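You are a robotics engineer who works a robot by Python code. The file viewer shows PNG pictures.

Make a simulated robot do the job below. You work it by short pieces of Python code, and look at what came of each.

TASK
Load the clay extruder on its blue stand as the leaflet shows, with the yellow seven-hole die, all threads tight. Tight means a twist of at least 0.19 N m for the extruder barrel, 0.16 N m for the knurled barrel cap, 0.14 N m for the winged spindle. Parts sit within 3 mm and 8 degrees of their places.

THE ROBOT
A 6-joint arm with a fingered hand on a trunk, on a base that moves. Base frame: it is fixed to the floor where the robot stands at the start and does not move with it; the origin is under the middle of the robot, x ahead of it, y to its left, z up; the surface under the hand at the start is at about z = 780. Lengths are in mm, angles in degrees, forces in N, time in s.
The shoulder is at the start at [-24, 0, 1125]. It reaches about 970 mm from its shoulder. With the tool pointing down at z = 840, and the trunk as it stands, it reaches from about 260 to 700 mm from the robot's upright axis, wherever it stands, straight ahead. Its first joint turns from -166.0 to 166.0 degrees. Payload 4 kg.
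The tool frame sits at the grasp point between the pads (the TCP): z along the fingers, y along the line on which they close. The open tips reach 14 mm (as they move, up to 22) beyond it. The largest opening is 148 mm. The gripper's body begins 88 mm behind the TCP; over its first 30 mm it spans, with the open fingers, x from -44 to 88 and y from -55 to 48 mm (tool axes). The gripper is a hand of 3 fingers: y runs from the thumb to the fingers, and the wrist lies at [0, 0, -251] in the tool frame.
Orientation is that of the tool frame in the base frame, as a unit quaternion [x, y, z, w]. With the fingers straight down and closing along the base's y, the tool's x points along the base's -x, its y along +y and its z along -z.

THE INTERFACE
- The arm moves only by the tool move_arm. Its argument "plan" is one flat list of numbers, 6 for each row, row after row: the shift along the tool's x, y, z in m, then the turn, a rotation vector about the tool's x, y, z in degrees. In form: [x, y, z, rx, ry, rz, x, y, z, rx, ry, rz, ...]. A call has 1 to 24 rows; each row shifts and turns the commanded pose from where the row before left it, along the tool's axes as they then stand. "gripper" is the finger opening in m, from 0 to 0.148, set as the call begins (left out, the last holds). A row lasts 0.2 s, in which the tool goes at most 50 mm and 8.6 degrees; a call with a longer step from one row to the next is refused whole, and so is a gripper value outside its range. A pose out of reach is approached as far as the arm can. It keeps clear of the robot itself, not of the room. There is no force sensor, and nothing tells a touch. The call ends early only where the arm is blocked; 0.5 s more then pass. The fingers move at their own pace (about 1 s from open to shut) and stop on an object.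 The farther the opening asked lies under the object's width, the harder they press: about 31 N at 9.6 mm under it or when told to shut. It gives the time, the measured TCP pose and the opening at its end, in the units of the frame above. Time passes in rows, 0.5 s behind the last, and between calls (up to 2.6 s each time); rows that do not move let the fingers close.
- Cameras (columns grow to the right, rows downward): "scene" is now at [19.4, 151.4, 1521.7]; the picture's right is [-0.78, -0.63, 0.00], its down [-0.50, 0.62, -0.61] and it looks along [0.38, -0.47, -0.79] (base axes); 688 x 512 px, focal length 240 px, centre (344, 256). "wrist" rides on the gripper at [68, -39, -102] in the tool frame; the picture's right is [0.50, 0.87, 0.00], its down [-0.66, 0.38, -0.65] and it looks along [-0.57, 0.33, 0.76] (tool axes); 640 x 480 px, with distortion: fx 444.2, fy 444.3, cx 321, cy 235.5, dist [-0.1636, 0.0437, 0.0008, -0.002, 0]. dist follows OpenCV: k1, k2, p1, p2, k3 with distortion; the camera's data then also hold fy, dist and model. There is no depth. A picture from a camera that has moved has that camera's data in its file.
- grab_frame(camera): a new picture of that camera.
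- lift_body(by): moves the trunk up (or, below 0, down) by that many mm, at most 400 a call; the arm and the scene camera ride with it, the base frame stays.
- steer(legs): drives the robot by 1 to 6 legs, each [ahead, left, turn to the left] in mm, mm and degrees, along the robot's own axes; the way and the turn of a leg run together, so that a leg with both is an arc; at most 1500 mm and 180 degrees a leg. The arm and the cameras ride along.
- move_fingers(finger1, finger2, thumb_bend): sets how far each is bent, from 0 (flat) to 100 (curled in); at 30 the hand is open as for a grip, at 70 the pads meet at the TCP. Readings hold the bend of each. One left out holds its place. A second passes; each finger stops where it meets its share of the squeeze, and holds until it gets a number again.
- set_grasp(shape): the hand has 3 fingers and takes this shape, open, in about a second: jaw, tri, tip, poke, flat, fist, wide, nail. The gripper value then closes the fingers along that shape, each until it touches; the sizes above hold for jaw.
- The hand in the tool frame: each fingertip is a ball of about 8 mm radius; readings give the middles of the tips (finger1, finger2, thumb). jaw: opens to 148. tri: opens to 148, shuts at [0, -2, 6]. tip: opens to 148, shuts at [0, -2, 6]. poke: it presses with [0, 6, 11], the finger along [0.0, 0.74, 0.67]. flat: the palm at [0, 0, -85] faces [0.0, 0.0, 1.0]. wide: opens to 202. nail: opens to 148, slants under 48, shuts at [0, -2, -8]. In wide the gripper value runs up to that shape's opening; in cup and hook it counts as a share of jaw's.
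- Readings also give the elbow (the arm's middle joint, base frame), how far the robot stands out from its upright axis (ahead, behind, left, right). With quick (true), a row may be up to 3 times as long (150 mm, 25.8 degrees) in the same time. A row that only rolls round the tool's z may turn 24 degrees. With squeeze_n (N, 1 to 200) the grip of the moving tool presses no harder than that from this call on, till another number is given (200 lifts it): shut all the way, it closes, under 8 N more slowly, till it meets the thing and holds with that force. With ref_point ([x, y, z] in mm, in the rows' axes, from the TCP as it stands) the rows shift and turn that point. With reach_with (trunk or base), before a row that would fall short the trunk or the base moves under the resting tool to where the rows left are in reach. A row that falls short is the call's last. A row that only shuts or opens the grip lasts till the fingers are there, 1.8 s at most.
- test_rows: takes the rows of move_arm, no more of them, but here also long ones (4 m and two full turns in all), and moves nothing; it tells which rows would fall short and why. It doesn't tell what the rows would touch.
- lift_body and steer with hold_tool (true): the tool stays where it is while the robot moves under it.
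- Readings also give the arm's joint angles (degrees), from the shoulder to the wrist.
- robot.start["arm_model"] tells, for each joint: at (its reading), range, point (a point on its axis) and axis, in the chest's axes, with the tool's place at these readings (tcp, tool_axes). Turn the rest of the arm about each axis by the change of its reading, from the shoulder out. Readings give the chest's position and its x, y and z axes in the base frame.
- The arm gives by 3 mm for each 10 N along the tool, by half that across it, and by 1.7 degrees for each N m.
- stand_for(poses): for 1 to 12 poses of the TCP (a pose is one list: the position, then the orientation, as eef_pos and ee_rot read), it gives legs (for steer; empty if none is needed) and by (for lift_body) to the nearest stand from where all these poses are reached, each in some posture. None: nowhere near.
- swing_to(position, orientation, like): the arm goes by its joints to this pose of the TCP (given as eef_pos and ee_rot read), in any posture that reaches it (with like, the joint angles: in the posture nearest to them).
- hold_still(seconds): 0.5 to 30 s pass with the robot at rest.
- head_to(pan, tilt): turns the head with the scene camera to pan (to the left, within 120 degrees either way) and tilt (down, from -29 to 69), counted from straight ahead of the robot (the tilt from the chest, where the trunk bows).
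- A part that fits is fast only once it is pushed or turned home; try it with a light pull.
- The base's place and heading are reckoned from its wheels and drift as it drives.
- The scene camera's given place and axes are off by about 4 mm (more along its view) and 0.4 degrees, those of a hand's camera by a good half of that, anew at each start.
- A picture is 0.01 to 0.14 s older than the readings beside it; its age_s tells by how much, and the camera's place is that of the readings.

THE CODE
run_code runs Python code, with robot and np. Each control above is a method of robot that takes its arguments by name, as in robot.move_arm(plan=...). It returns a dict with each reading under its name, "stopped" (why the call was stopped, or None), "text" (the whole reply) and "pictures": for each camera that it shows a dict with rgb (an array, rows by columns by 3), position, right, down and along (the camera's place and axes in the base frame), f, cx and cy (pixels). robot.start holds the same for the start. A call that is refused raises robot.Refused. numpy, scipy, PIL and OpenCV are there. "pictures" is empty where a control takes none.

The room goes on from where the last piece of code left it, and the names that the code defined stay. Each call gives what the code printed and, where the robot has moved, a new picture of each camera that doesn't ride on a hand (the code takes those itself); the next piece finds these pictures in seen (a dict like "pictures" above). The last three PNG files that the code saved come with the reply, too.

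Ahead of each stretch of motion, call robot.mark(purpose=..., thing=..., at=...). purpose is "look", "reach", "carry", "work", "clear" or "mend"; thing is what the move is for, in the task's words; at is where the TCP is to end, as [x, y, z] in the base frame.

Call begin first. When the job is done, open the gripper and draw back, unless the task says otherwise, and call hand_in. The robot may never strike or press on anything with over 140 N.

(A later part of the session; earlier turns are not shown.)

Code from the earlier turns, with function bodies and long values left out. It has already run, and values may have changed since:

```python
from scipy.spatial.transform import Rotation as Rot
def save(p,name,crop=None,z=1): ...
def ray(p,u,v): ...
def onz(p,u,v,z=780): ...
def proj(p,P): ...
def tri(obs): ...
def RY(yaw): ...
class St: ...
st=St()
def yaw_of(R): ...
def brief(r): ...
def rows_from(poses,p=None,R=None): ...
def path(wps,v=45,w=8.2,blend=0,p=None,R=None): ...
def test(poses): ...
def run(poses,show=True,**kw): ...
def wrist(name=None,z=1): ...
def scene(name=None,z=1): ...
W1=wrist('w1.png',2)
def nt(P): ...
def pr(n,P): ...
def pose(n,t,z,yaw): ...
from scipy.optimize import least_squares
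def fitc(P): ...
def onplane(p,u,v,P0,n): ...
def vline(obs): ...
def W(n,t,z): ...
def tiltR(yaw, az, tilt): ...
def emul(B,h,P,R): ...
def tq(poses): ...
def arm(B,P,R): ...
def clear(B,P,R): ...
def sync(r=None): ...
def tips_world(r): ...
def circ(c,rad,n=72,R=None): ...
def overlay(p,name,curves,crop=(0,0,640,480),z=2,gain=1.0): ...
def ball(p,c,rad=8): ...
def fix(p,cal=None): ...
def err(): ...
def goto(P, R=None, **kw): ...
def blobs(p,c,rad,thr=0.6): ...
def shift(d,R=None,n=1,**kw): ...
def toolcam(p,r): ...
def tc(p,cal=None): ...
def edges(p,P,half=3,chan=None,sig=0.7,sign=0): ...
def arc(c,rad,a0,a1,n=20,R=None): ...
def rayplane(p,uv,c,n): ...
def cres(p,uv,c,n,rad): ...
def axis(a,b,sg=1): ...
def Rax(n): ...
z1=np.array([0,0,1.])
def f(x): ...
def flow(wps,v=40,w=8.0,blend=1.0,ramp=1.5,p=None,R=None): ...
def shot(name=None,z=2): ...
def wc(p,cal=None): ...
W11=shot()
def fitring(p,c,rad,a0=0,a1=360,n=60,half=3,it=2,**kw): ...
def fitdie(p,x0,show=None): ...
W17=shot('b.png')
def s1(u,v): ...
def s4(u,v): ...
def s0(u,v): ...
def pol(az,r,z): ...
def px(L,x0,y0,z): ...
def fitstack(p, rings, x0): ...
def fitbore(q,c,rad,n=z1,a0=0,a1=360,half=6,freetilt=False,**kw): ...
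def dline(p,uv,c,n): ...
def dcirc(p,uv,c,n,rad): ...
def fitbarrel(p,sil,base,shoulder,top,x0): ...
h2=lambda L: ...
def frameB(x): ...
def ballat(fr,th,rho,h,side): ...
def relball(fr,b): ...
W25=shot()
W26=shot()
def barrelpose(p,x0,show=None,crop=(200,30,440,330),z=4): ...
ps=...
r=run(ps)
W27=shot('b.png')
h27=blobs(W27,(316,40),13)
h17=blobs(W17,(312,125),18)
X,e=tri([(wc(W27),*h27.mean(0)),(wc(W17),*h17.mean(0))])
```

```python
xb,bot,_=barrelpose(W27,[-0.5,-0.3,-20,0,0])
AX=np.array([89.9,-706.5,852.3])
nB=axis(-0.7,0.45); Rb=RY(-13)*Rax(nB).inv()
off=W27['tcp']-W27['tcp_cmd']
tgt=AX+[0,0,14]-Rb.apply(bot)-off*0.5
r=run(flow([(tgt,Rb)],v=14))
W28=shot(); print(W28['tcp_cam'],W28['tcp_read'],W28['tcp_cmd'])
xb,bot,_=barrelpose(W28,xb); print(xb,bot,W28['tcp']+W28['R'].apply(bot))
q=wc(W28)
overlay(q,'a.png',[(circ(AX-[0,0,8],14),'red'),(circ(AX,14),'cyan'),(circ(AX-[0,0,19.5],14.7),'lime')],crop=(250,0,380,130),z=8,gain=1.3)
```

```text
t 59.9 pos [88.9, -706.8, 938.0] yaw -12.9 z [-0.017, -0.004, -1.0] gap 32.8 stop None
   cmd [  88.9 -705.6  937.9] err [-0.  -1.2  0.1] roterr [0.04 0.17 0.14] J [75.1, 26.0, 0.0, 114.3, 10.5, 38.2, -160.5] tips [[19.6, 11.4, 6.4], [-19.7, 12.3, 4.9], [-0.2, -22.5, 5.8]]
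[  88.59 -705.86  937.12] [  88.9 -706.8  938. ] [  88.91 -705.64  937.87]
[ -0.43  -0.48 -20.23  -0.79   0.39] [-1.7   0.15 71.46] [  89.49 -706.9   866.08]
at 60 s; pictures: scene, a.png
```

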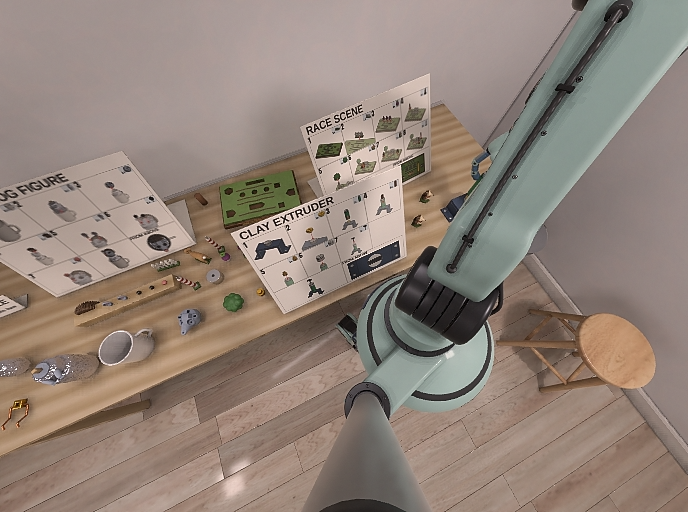

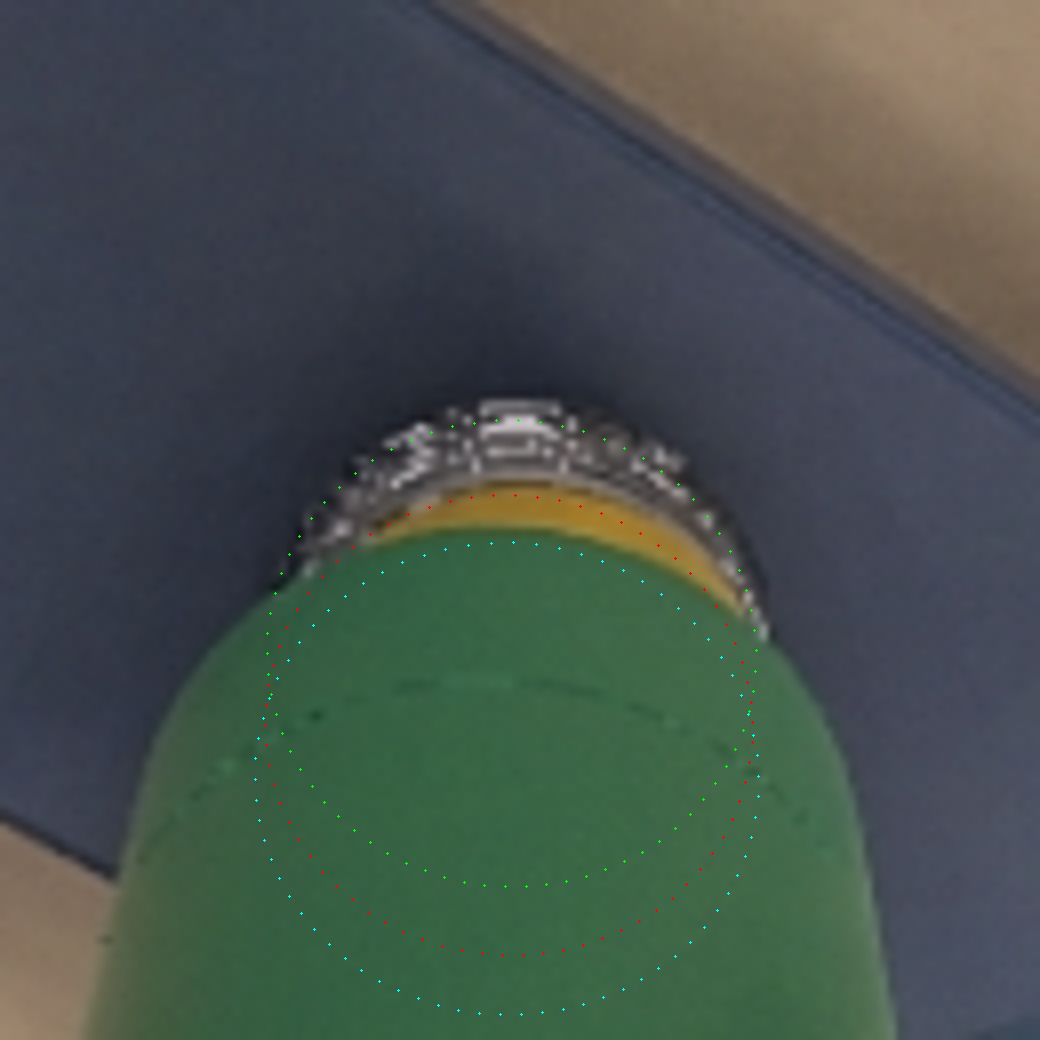

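```python
p0=st.p.copy()
r=run([(p0+[-0.2,0.7,-d],st.R) for d in (4,9,13,16,19,22)])
W29=shot(); print(W29['tcp_cam'],W29['tcp_read'],W29['tcp_cmd'])
xb,bot,_=barrelpose(W29,xb); print(xb,bot,W29['tcp']+W29['R'].apply(bot))
q=wc(W29)
overlay(q,'a.png',[(circ(AX-[0,0,19.5],14.7),'lime')],crop=(230,0,400,170),z=6,gain=1.3)
```

```text
t 61.5 pos [87.9, -706.9, 914.8] yaw -12.9 z [-0.017, -0.004, -1.0] gap 32.8 stop None
   cmd [  88.7 -704.9  915.9] err [-0.8 -2.  -1.1] roterr [0.04 0.17 0.14] J [74.8, 28.4, 0.0, 115.0, 11.3, 35.1, -161.2] tips [[19.6, 11.4, 6.4], [-19.7, 12.3, 4.9], [-0.2, -22.5, 5.8]]
[  87.92 -706.29  915.36] [  87.9 -706.9  914.8] [  88.71 -704.94  915.87]
[ -0.4   -0.49 -20.27  -0.73   0.38] [-1.56  0.11 71.42] [  88.55 -707.13  843.65]
at 61 s; pictures: scene, a.png
```

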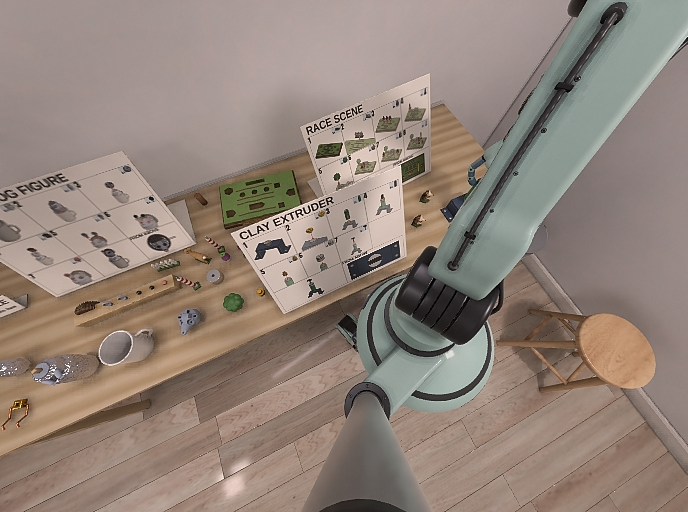

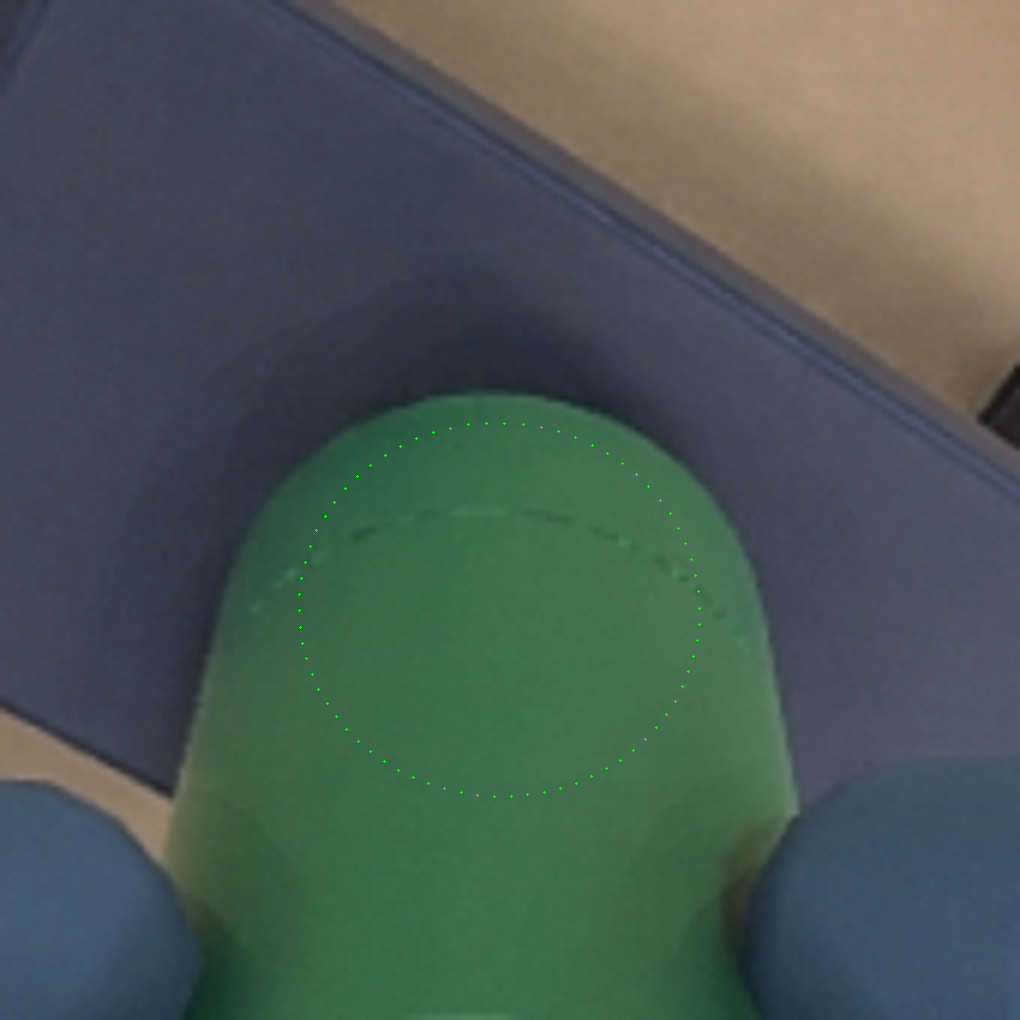

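```python
def bstat(name=None):
    global xb,bot
    p=shot(); xb,bot,m=barrelpose(p,xb); print('   tcp',p['tcp_cam'],p['tcp_read'],p['tcp_cmd'],'\n   barrel',xb,bot,'world bottom',p['tcp']+p['R'].apply(bot),'top',p['tcp']+p['R'].apply(xb[:3]))
    if name: overlay(wc(p),name,[],crop=(160,0,480,330),z=3,gain=1.3)
    return p
p0=st.p.copy()
r=run([(p0+[0,0,-d],st.R) for d in (2.5,5,7.5,9)])
W30=bstat('a.png')
```

```text
t 62.7 pos [88.6, -706.7, 908.0] yaw -12.9 z [-0.013, -0.007, -1.0] gap 32.8 stop None
   cmd [  88.7 -704.9  906.9] err [-0.1 -1.8  1.1] roterr [-0.1  -0.05  0.14] J [74.7, 29.1, 0.0, 115.2, 11.6, 34.1, -161.4] tips [[19.6, 11.4, 6.4], [-19.4, 10.8, 5.4], [-0.2, -22.5, 5.8]]
   tcp [  88.32 -705.05  907.83] [  88.6 -706.7  908. ] [  88.71 -704.94  906.87] 
   barrel [ -0.68  -0.43 -20.75  -0.62   0.31] [-1.67  0.06 70.95] world bottom [  89.2  -706.57  836.95] top [  89.29 -706.33  928.65]
at 63 s; pictures: scene, a.png
```

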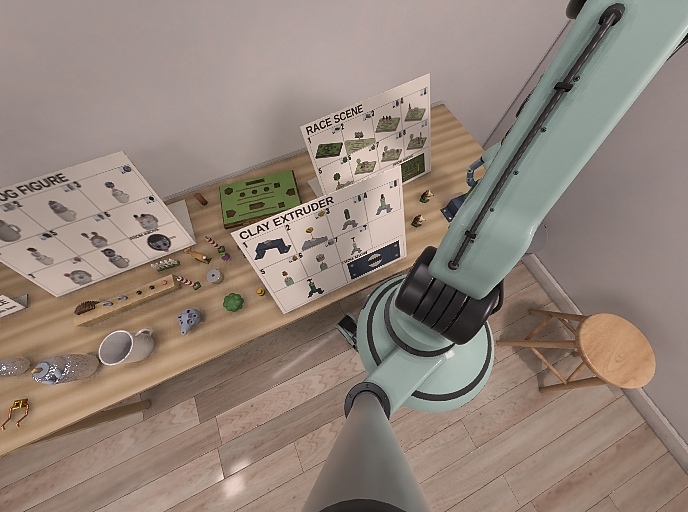

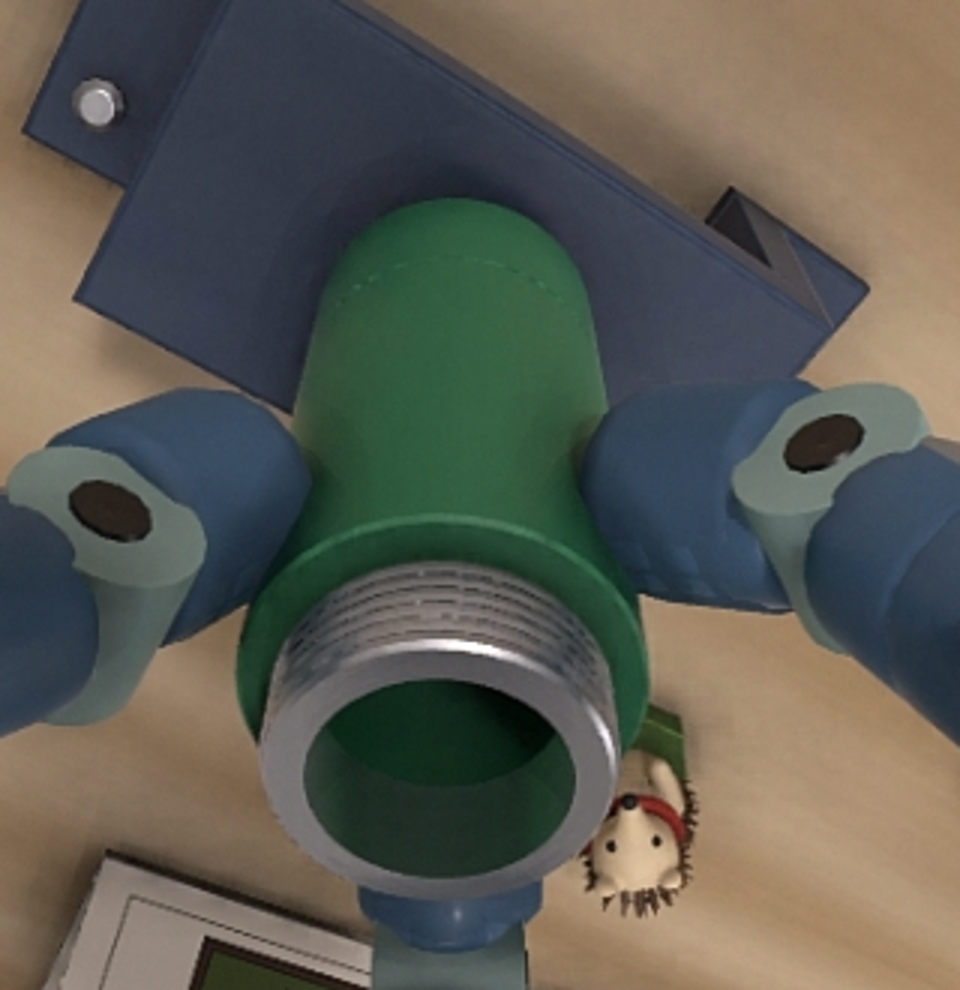

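```python
c1=px([[75,299]],160,0,3)[0]; c2=px([[829,326]],160,0,3)[0]
print(tri([(wc(W30),*c1),(wc(W27),*px([[111,103]],200,0,4)[0]),(wc(W17),754/2-.25,378/2-.25),(wc(W11),*px([[1023,975]],260,0,8)[0])]))
print(tri([(wc(W30),*c2),(wc(W27),*px([[812,135]],200,0,4)[0]),(fix(W1),*px([[290,400]],80,80,8)[0])]))
Rt=Rot.from_quat(st.last['ee_rot']); print(st.last['text'])
```

```text
(array([ 101.99, -759.72,  830.86]), [array([ 0.7, -0.7]), array([ 1.7, -0.8]), array([-0.3,  0.7]), array([2.6, 0.5])])
(array([  74.54, -654.21,  830.73]), [array([0.7, 0.5]), array([ 0.6, -1.4]), array([0.6, 0.5])])
time: 62.7
eef_pos: [88.6, -706.7, 908.0]
ee_rot: [0.112, 0.994, -0.004, -0.006]
finger_gap: 32.8
shape: jaw
bend: [62.0, 62.0, 61.0]
fingertips: [[19.6, 11.4, 6.4], [-19.4, 10.8, 5.4], [-0.2, -22.5, 5.8]]
joint angles: [74.7, 29.1, 0.0, 115.2, 11.6, 34.1, -161.4]
elbow: [66.2, -481.4, 1426.7]
joints allow a turn about the tool's z of: [330.0, -10.0]
trunk travel left (down, up): [-275.0, 42.0]
robot x, y, heading: [-6.9, -271.7, -0.1]
stands out: [260.0, 278.0, 341.0, 500.0]
chest position: [-61.1, -271.9, 1129.3]
chest axes: [[0.9913, -0.0028, -0.1318], [0.0028, 1.0, -0.0003], [0.1318, -0.0001, 0.9913]]
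head pan, tilt: [-40.0, 68.8]
at 63 s; pictures: none, as the robot has not moved
```

```python
def screw(ang,cen,feed=0,step=15,p=None,R=None,ease=True):
    p=st.p if p is None else p; R=st.R if R is None else R
    n=int(np.ceil(abs(ang)/step+(1 if ease else 0))); sp=np.ones(n)
    if ease and n>2: sp[0]=sp[-1]=0.5
    out=[]
    for k in np.cumsum(sp)/sp.sum():
        Z=Rot.from_euler('z',-ang*k,degrees=True); d=Z.apply(p-np.r_[cen[:2],p[2]])
        out.append((np.r_[cen[:2],p[2]-feed*k]+d,Z*R))
    return out
robot.mark(purpose='work',thing='extruder barrel',at=[89,-706,905])
cen=st.p+st.R.apply((xb[:3]+bot)/2); print(cen)
try:
    r=run(screw(165,cen,feed=1.0,step=16))
except robot.Refused as e:
    print('refused',e)
W31=bstat('a.png')
```

```text
[  89.47 -705.51  881.76]
t 65.5 pos [90.3, -707.5, 907.7] yaw -177.8 z [0.01, 0.012, -1.0] gap 33.1 stop None
   cmd [  90.4 -705.9  905.9] err [-0.1 -1.6  1.8] roterr [0.22 0.12 0.18] J [75.5, 29.7, 0.0, 114.4, 14.0, 35.2, 0.9] tips [[19.6, 11.4, 6.4], [-19.4, 10.8, 5.4], [0.3, -24.2, 4.9]]
   tcp [  89.46 -707.1   906.94] [  90.3 -707.5  907.7] [  90.35 -705.86  905.87] 
   barrel [ -1.14  -0.91 -20.71  -0.48   0.36] [-1.91 -0.34 70.99] world bottom [  88.58 -706.2   836.33] top [  88.52 -706.67  928.03]
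at 65 s; pictures: scene, a.png
```

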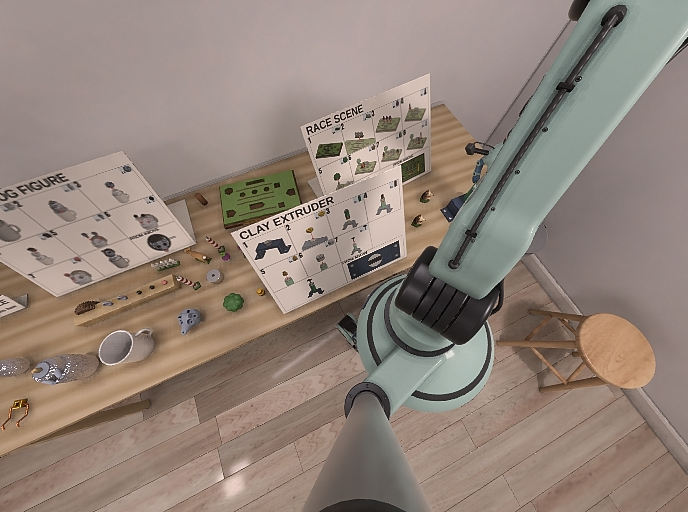

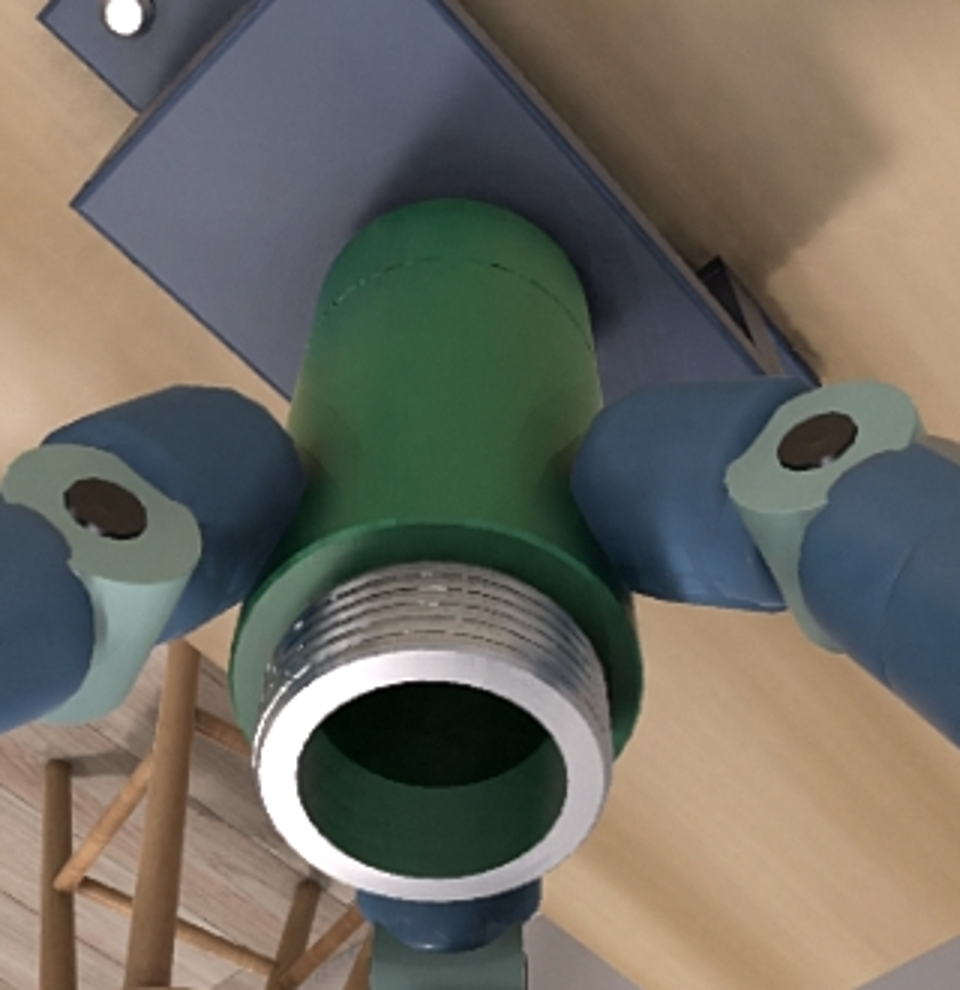

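```python
r=run(screw(163,cen,feed=0.8,step=16))
W32=bstat('a.png')
```

```text
t 68.3 pos [88.3, -705.3, 907.0] yaw 19.3 z [-0.006, -0.011, -1.0] gap 32.7 stop None
   cmd [  88.5 -705.4  905.1] err [-0.2  0.1  1.9] roterr [ 0.01 -0.16  0.34] J [74.8, 29.3, 0.0, 115.4, 12.3, 33.5, 165.5] tips [[19.6, 11.4, 6.4], [-20.2, 11.6, 5.3], [0.2, -23.1, 5.1]]
   tcp [  87.64 -705.76  908.05] [  88.3 -705.3  907. ] [  88.53 -705.43  905.07] 
   barrel [ -0.67  -0.1  -20.8   -0.59   0.11] [-1.62  0.08 70.9 ] world bottom [  88.97 -705.51  836.62] top [  88.78 -705.23  928.31]
at 68 s; pictures: scene, a.png
```

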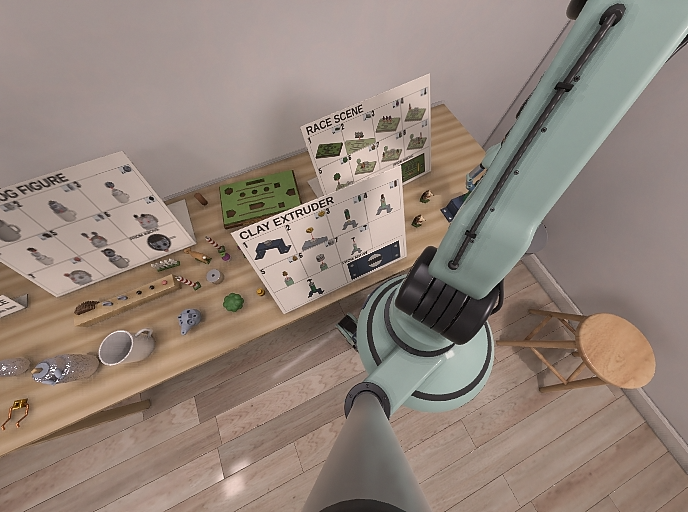

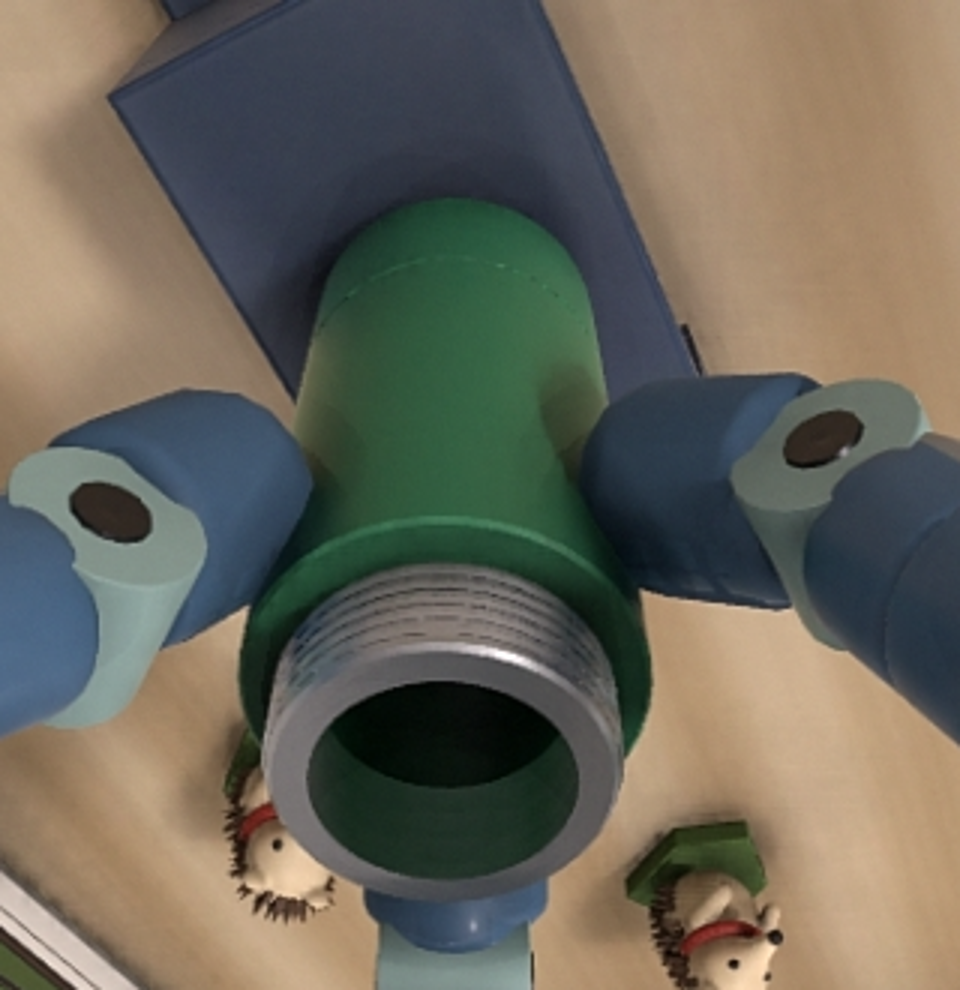

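```python
r=shift([0,0,5.5],n=2)
W33=bstat('a.png')
```

```text
t 69.0 pos [89.0, -706.0, 909.2] yaw 19.2 z [-0.007, -0.009, -1.0] gap 31.8 stop None
   cmd [  88.5 -705.4  910.6] err [ 0.5 -0.6 -1.4] roterr [ 0.13 -0.14  0.23] J [74.9, 29.0, 0.0, 115.6, 12.3, 33.6, 165.7] tips [[19.6, 11.4, 6.4], [-20.7, 12.1, 6.0], [0.5, -23.9, 6.6]]
   tcp [  88.87 -705.65  908.45] [  89.  -706.   909.2] [  88.53 -705.43  910.57] 
   barrel [ -0.85  -0.36 -19.48  -0.61   0.06] [-1.83 -0.26 72.22] world bottom [  90.24 -706.2   836.6 ] top [  90.   -705.69  928.3 ]
at 69 s; pictures: scene, a.png
```

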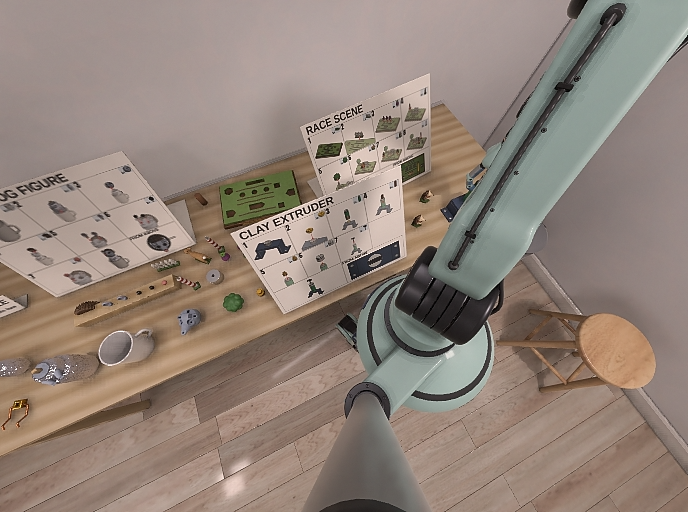

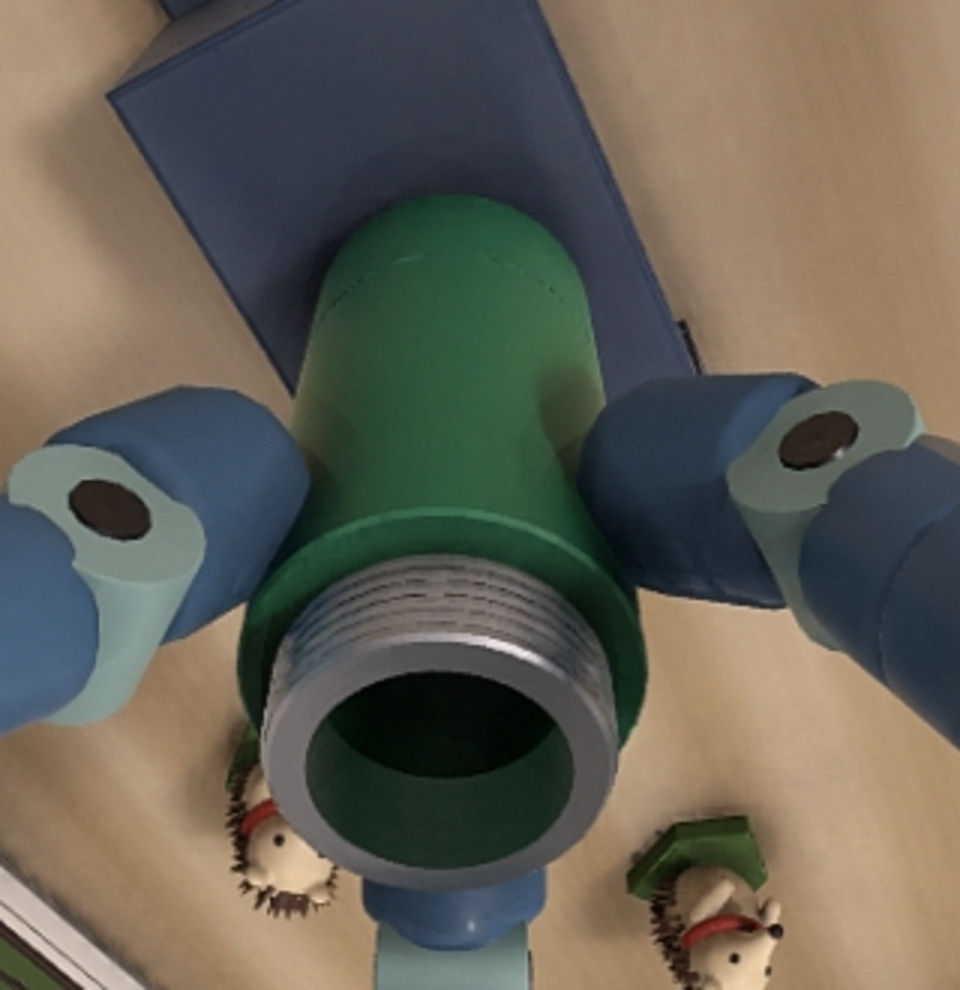

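```python
AXc=np.array([89.3,-705.6])
p1=np.r_[AXc,907.0]
ps=[(st.p+[0,0,-2.5],st.R),(p1,RY(19))]
ps+=screw(-327,np.r_[AXc,0],step=23.5,p=p1,R=RY(19))
r=run(ps,gripper=0.054)
W34=bstat()
r=run([(st.p,st.R)]*2,gripper=0.0,squeeze_n=15)
W35=bstat('a.png')
```

```text
t 72.7 pos [88.9, -707.2, 904.6] yaw -13.7 z [0.0, 0.002, -1.0] gap 54.5 stop None
   cmd [  89.3 -705.6  907. ] err [-0.4 -1.6 -2.4] roterr [ 0.11 -0.01  0.33] J [75.1, 29.7, 0.0, 115.0, 13.2, 34.0, -162.6] tips [[29.8, 18.6, 6.1], [-30.2, 16.7, 6.0], [-0.7, -35.1, 6.3]]
   tcp [  89.15 -705.9   904.78] [  88.9 -707.2  904.6] [  89.3 -705.6  907. ] 
   barrel [  1.2   -1.43 -21.81  -1.1    1.13] [-0.56  0.37 69.86] world bottom [  89.81 -706.28  834.83] top [  87.48 -707.67  926.49]
t 74.8 pos [88.9, -707.0, 904.2] yaw -13.9 z [-0.0, -0.002, -1.0] gap 34.1 stop None
   cmd [  89.3 -705.6  907. ] err [-0.4 -1.4 -2.8] roterr [-0.11  0.01  0.11] J [75.1, 29.8, 0.0, 115.0, 13.2, 34.0, -162.3] tips [[21.3, 12.6, 5.2], [-20.1, 11.7, 5.0], [0.3, -23.3, 4.8]]
   tcp [  87.77 -705.89  904.41] [  88.9 -707.   904.2] [  89.3 -705.6  907. ] 
   barrel [  1.9   -1.99 -23.37  -1.37   1.29] [-0.3   0.07 68.28] world bottom [  88.68 -706.56  836.03] top [  86.   -707.89  927.68]
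at 75 s; pictures: scene, a.png
```

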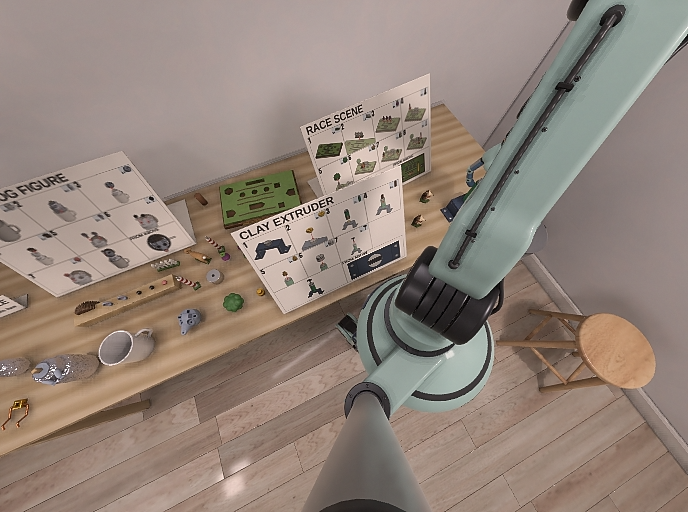

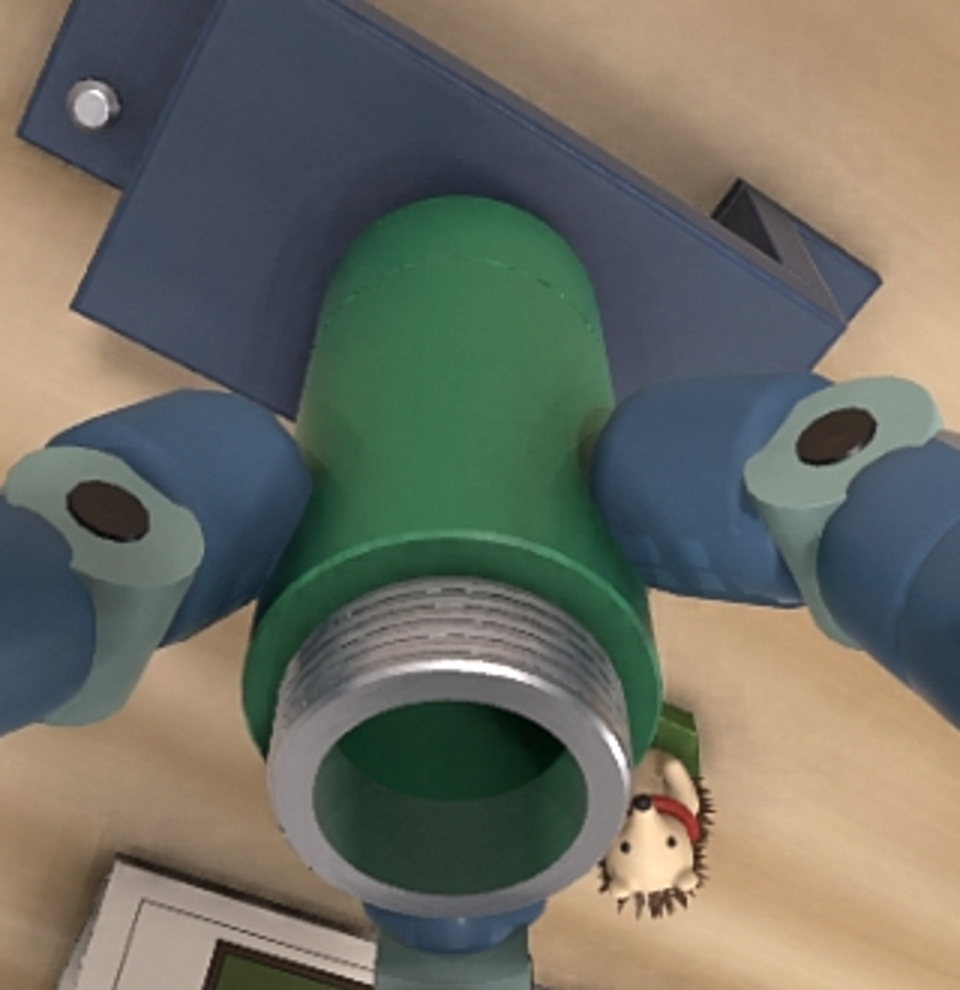

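```python
def barrelpose(p,x0,show=None,crop=(200,30,440,330),z=4):
    q=tc(p); x=np.array(x0,float)
    for it in range(4):
        n=axis(x[3],x[4]);Rn=Rax(n); hf=6 if it==0 else 2.5
        e1,S=edges(q,arc(x[:3],11.54,0,360,70,Rn),half=hf,chan=[1,0,0],sign=SG); e1=e1[S>0.35*np.percentile(S,80)]
        e2,_=edges(q,arc(x[:3]+91.7*n,19.0,-85,25,25,Rn),half=hf,chan=[0.6,-1,0.6])
        e3,_=edges(q,np.r_[arc(x[:3]+12.6*n,19.0,68,100,8,Rn)],half=hf,chan=[0.6,-1,0.6]); e4,_=edges(q,arc(x[:3]+12.6*n,19.0,-160,-128,8,Rn),half=hf,chan=[0.6,-1,0.6]); e3=np.r_[e3,e4]
        def f(y):
            n=axis(y[3],y[4]); return np.r_[cres(q,e1,y[:3],n,11.54),cres(q,e2,y[:3]+91.7*n,n,19.0),cres(q,e3,y[:3]+12.6*n,n,RS)]
        o=least_squares(f,x,loss='soft_l1',f_scale=0.05); x=o.x
    n=axis(x[3],x[4])
    if show: overlay(q,show,[(circ(x[:3],11.54,R=Rax(n)),'red'),(circ(x[:3]+91.7*n,19,R=Rax(n)),'cyan'),(circ(x[:3]+12.6*n,19,R=Rax(n)),'yellow')],crop=crop,z=z,gain=1.3)
    return x,x[:3]+91.7*n,(np.median(np.abs(o.fun)),np.median(o.fun[-len(e3):]))
RS=19.0
for SG in (1,-1): print(SG,barrelpose(W26,[-0.5,-0.3,-20,0,0]))
SG=1 if barrelpose.__call__ and True else 1
best=[]
for SG in (1,-1): best.append(barrelpose(W26,[-0.5,-0.3,-20,0,0])[2][0])
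SG=(1,-1)[int(np.argmin(best))]
for nm,p in (('30',W30),('31',W31),('32',W32),('33',W33),('34',W34),('35',W35)):
    x,b,m=barrelpose(p,[0,-0.3,-21.5,0,0],'a.png' if nm=='35' else None); print(nm,x,b,np.round(m,2),'bottom',p['tcp']+p['R'].apply(b),'top',p['tcp']+p['R'].apply(x[:3]))
xb=x
```

```text
1 (array([ -0.54,  -0.31, -20.07,  -0.06,  -0.03]), array([-0.64, -0.36, 71.63]), (np.float64(0.02766035098156916), np.float64(0.029448696257052376)))
-1 (array([  4.37,  -1.92, -25.16,  -2.31,   0.54]), array([ 0.67, -1.06, 66.46]), (np.float64(0.0552978367419259), np.float64(-0.33035969366220286)))
30 [ -0.69  -0.44 -20.74  -0.62   0.27] [-1.69 -0.01 70.96] [ 0.03 -0.06] bottom [  89.2  -706.65  836.95] top [  89.31 -706.34  928.65]
31 [ -1.12  -0.92 -20.74  -0.49   0.36] [-1.9  -0.35 70.95] [0.03 0.06] bottom [  88.59 -706.2   836.36] top [  88.54 -706.66  928.06]
32 [ -0.66  -0.11 -20.82  -0.58   0.1 ] [-1.59  0.05 70.88] [0.03 0.05] bottom [  88.95 -705.55  836.63] top [  88.77 -705.24  928.33]
33 [ -0.84  -0.36 -19.49  -0.6    0.04] [-1.8  -0.29 72.2 ] [0.03 0.  ] bottom [  90.22 -706.23  836.61] top [  89.99 -705.69  928.31]
34 [ -0.3    0.61 -22.48   0.04  -0.27] [-0.23  0.18 69.22] [0.03 0.06] bottom [  89.44 -706.38  835.47] top [  89.41 -706.04  927.17]
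35 [ -0.37   0.48 -22.9    0.04  -0.3 ] [-0.31 -0.   68.8 ] [0.03 0.08] bottom [  88.68 -706.63  835.51] top [  88.79 -706.03  927.2 ]
at 75 s; pictures: a.png
```

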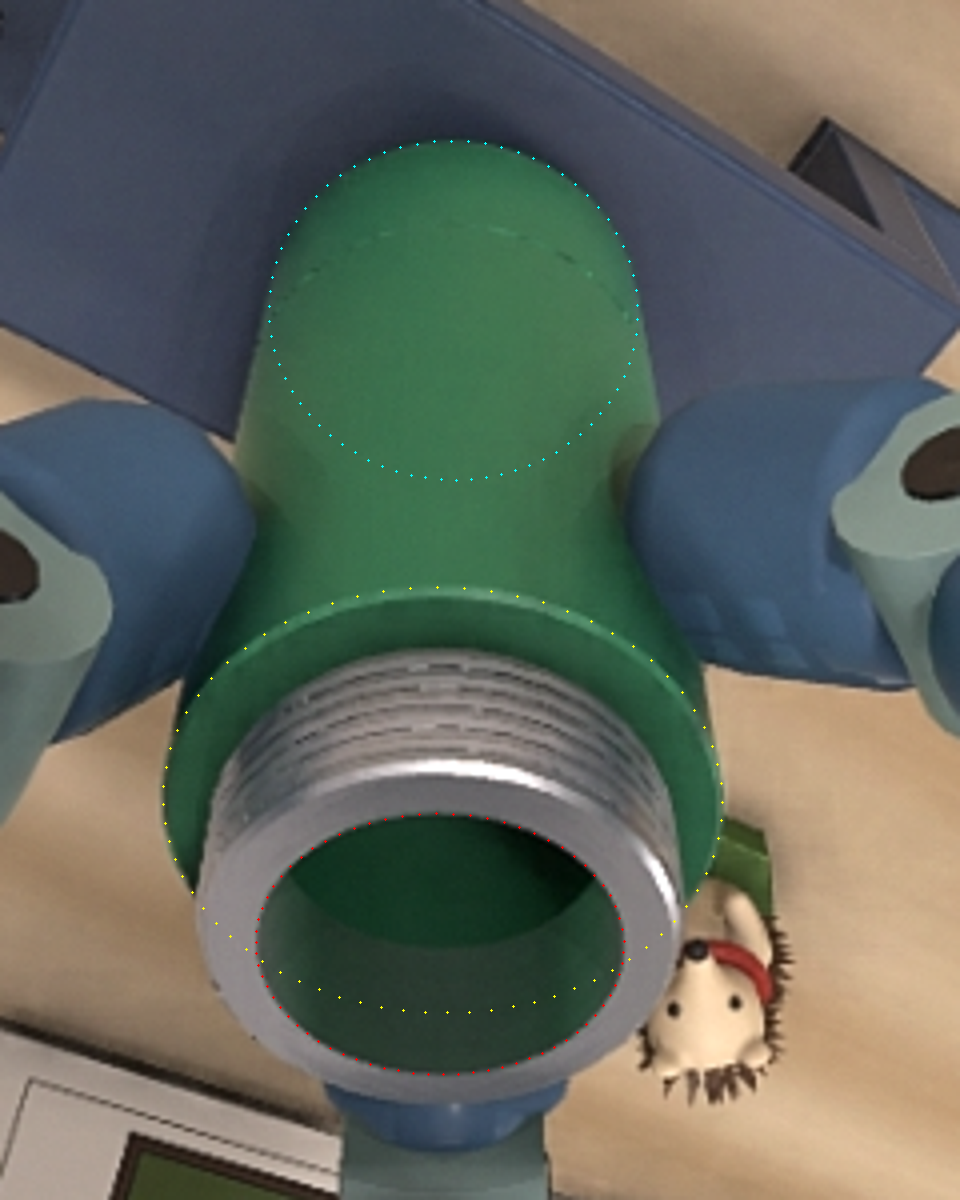

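```python
def twist(p):
    # lag of the hand behind its commanded roll, degrees (about 1.7 per N m)
    e=(p['R']*p['Rcmd'].inv()).as_rotvec(degrees=True); return round(float(e[2]),2)
print([twist(p) for p in (W27,W28,W29,W30,W31,W32,W33,W34,W35)])
cen=np.r_[AXc,0]
r=run(screw(110,cen,feed=0.5,step=16))
W36=bstat('a.png'); print(twist(W36))
```

```text
[0.12, 0.25, 0.26, 0.25, 0.21, 0.43, 0.3, 0.49, 0.29]
t 77.3 pos [88.5, -706.7, 904.2] yaw -123.5 z [-0.004, -0.0, -1.0] gap 33.2 stop None
   cmd [  89.3 -705.6  906.5] err [-0.8 -1.1 -2.3] roterr [-0.01  0.26  0.46] J [75.0, 29.7, 0.0, 115.1, 12.8, 34.0, -52.2] tips [[20.9, 11.3, 6.0], [-19.5, 11.4, 5.4], [-0.3, -24.2, 4.8]]
   tcp [  88.53 -705.77  904.18] [  88.5 -706.7  904.2] [  89.3 -705.6  906.5] 
   barrel [ -0.49  -0.08 -22.42   0.13  -0.08] [-0.29 -0.21 69.28] world bottom [  87.81 -706.32  834.91] top [  88.3  -706.62  926.61]
0.56
at 77 s; pictures: scene, a.png
```

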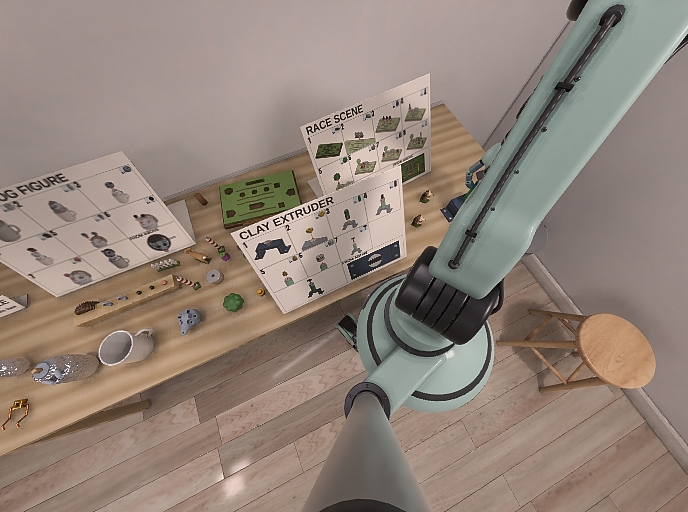

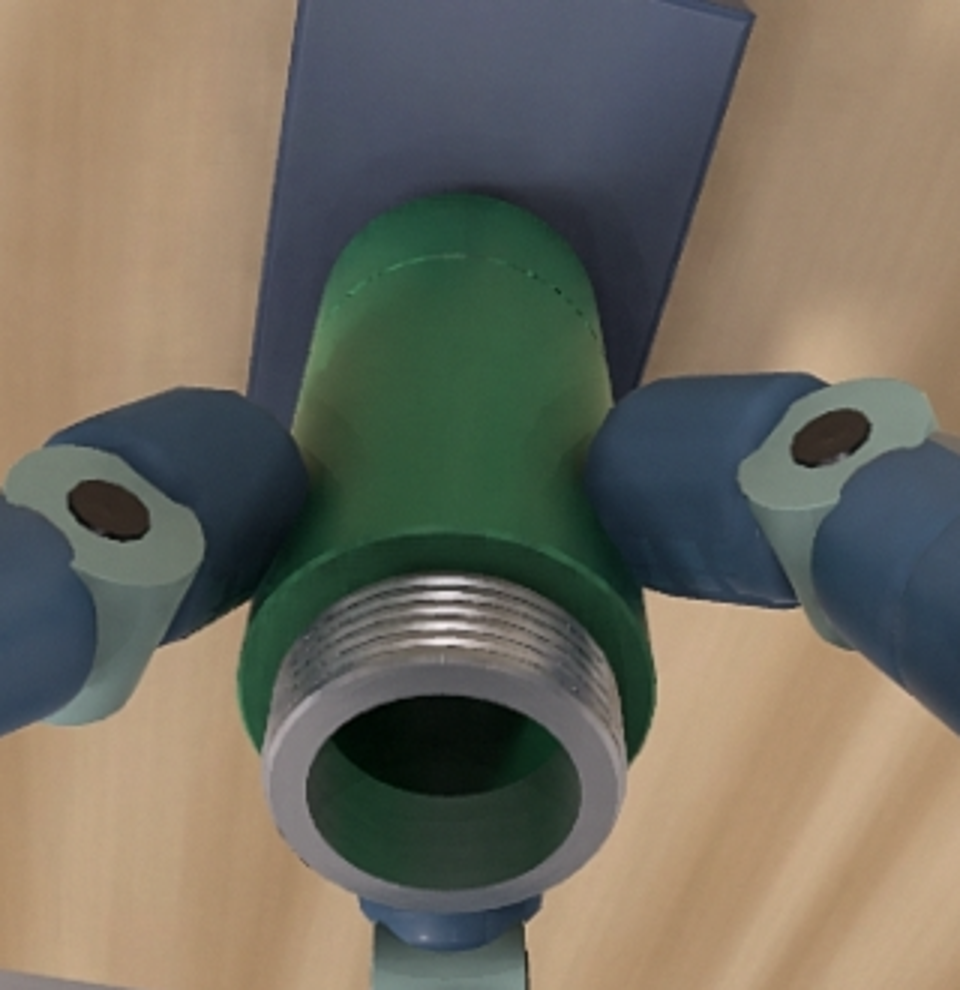

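```python
r=run(screw(110,cen,feed=0.7,step=16))
W37=bstat('a.png'); print(twist(W37))
```

```text
t 79.9 pos [88.8, -705.2, 905.5] yaw 126.1 z [-0.001, 0.003, -1.0] gap 32.5 stop None
   cmd [  89.3 -705.6  905.8] err [-0.5  0.4 -0.3] roterr [0.15 0.05 0.1 ] J [75.0, 29.7, 0.0, 115.1, 13.0, 34.1, 57.9] tips [[20.9, 11.3, 6.0], [-21.2, 11.5, 5.9], [-0.4, -22.5, 5.4]]
   tcp [  88.79 -705.45  903.96] [  88.8 -705.2  905.5] [  89.3 -705.6  905.8] 
   barrel [ -0.72   0.69 -21.75   0.31  -0.24] [-0.22  0.3  69.95] world bottom [  88.24 -704.94  834.78] top [  87.87 -705.27  926.48]
0.23
at 80 s; pictures: scene, a.png
```

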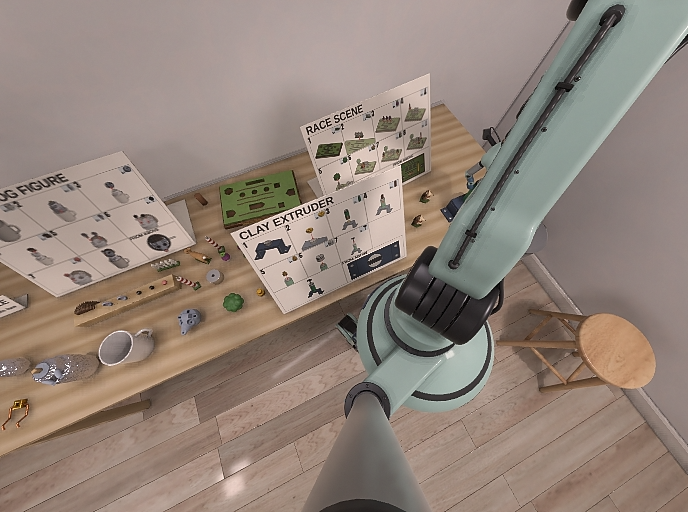

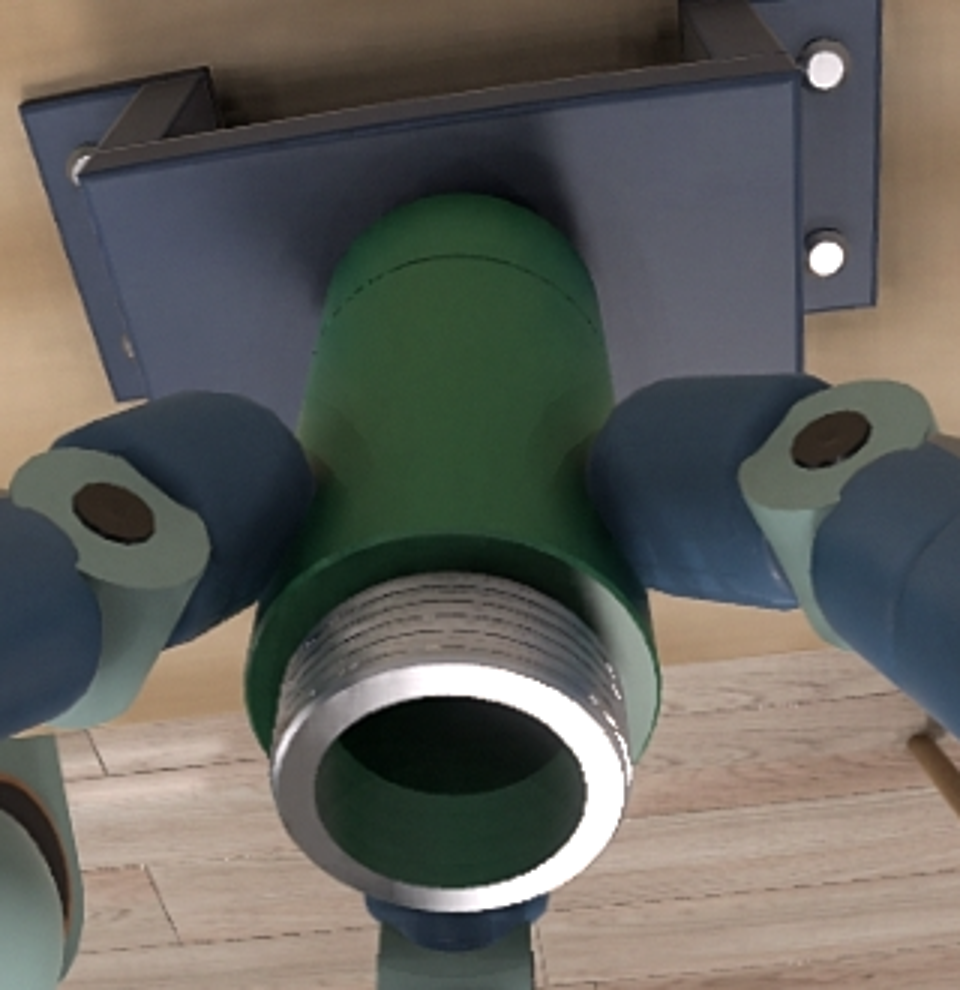

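```python
r=run(screw(108,cen,feed=1.3,step=16))
W38=bstat('a.png'); print(twist(W38))
```

```text
t 82.1 pos [88.9, -706.3, 904.1] yaw 18.1 z [-0.003, 0.004, -1.0] gap 33.0 stop None
   cmd [  89.3 -705.6  904.5] err [-0.4 -0.7 -0.4] roterr [0.21 0.15 0.06] J [75.0, 29.8, 0.0, 115.1, 13.1, 34.0, 166.1] tips [[20.9, 11.3, 6.0], [-21.2, 11.5, 5.9], [-0.4, -22.5, 5.4]]
   tcp [  88.35 -706.16  904.22] [  88.9 -706.3  904.1] [  89.3 -705.6  904.5] 
   barrel [ -0.17   0.43 -21.98  -0.03  -0.42] [-0.21 -0.25 69.72] world bottom [  88.84 -706.08  834.44] top [  88.68 -705.88  926.14]
0.07
at 82 s; pictures: scene, a.png
```

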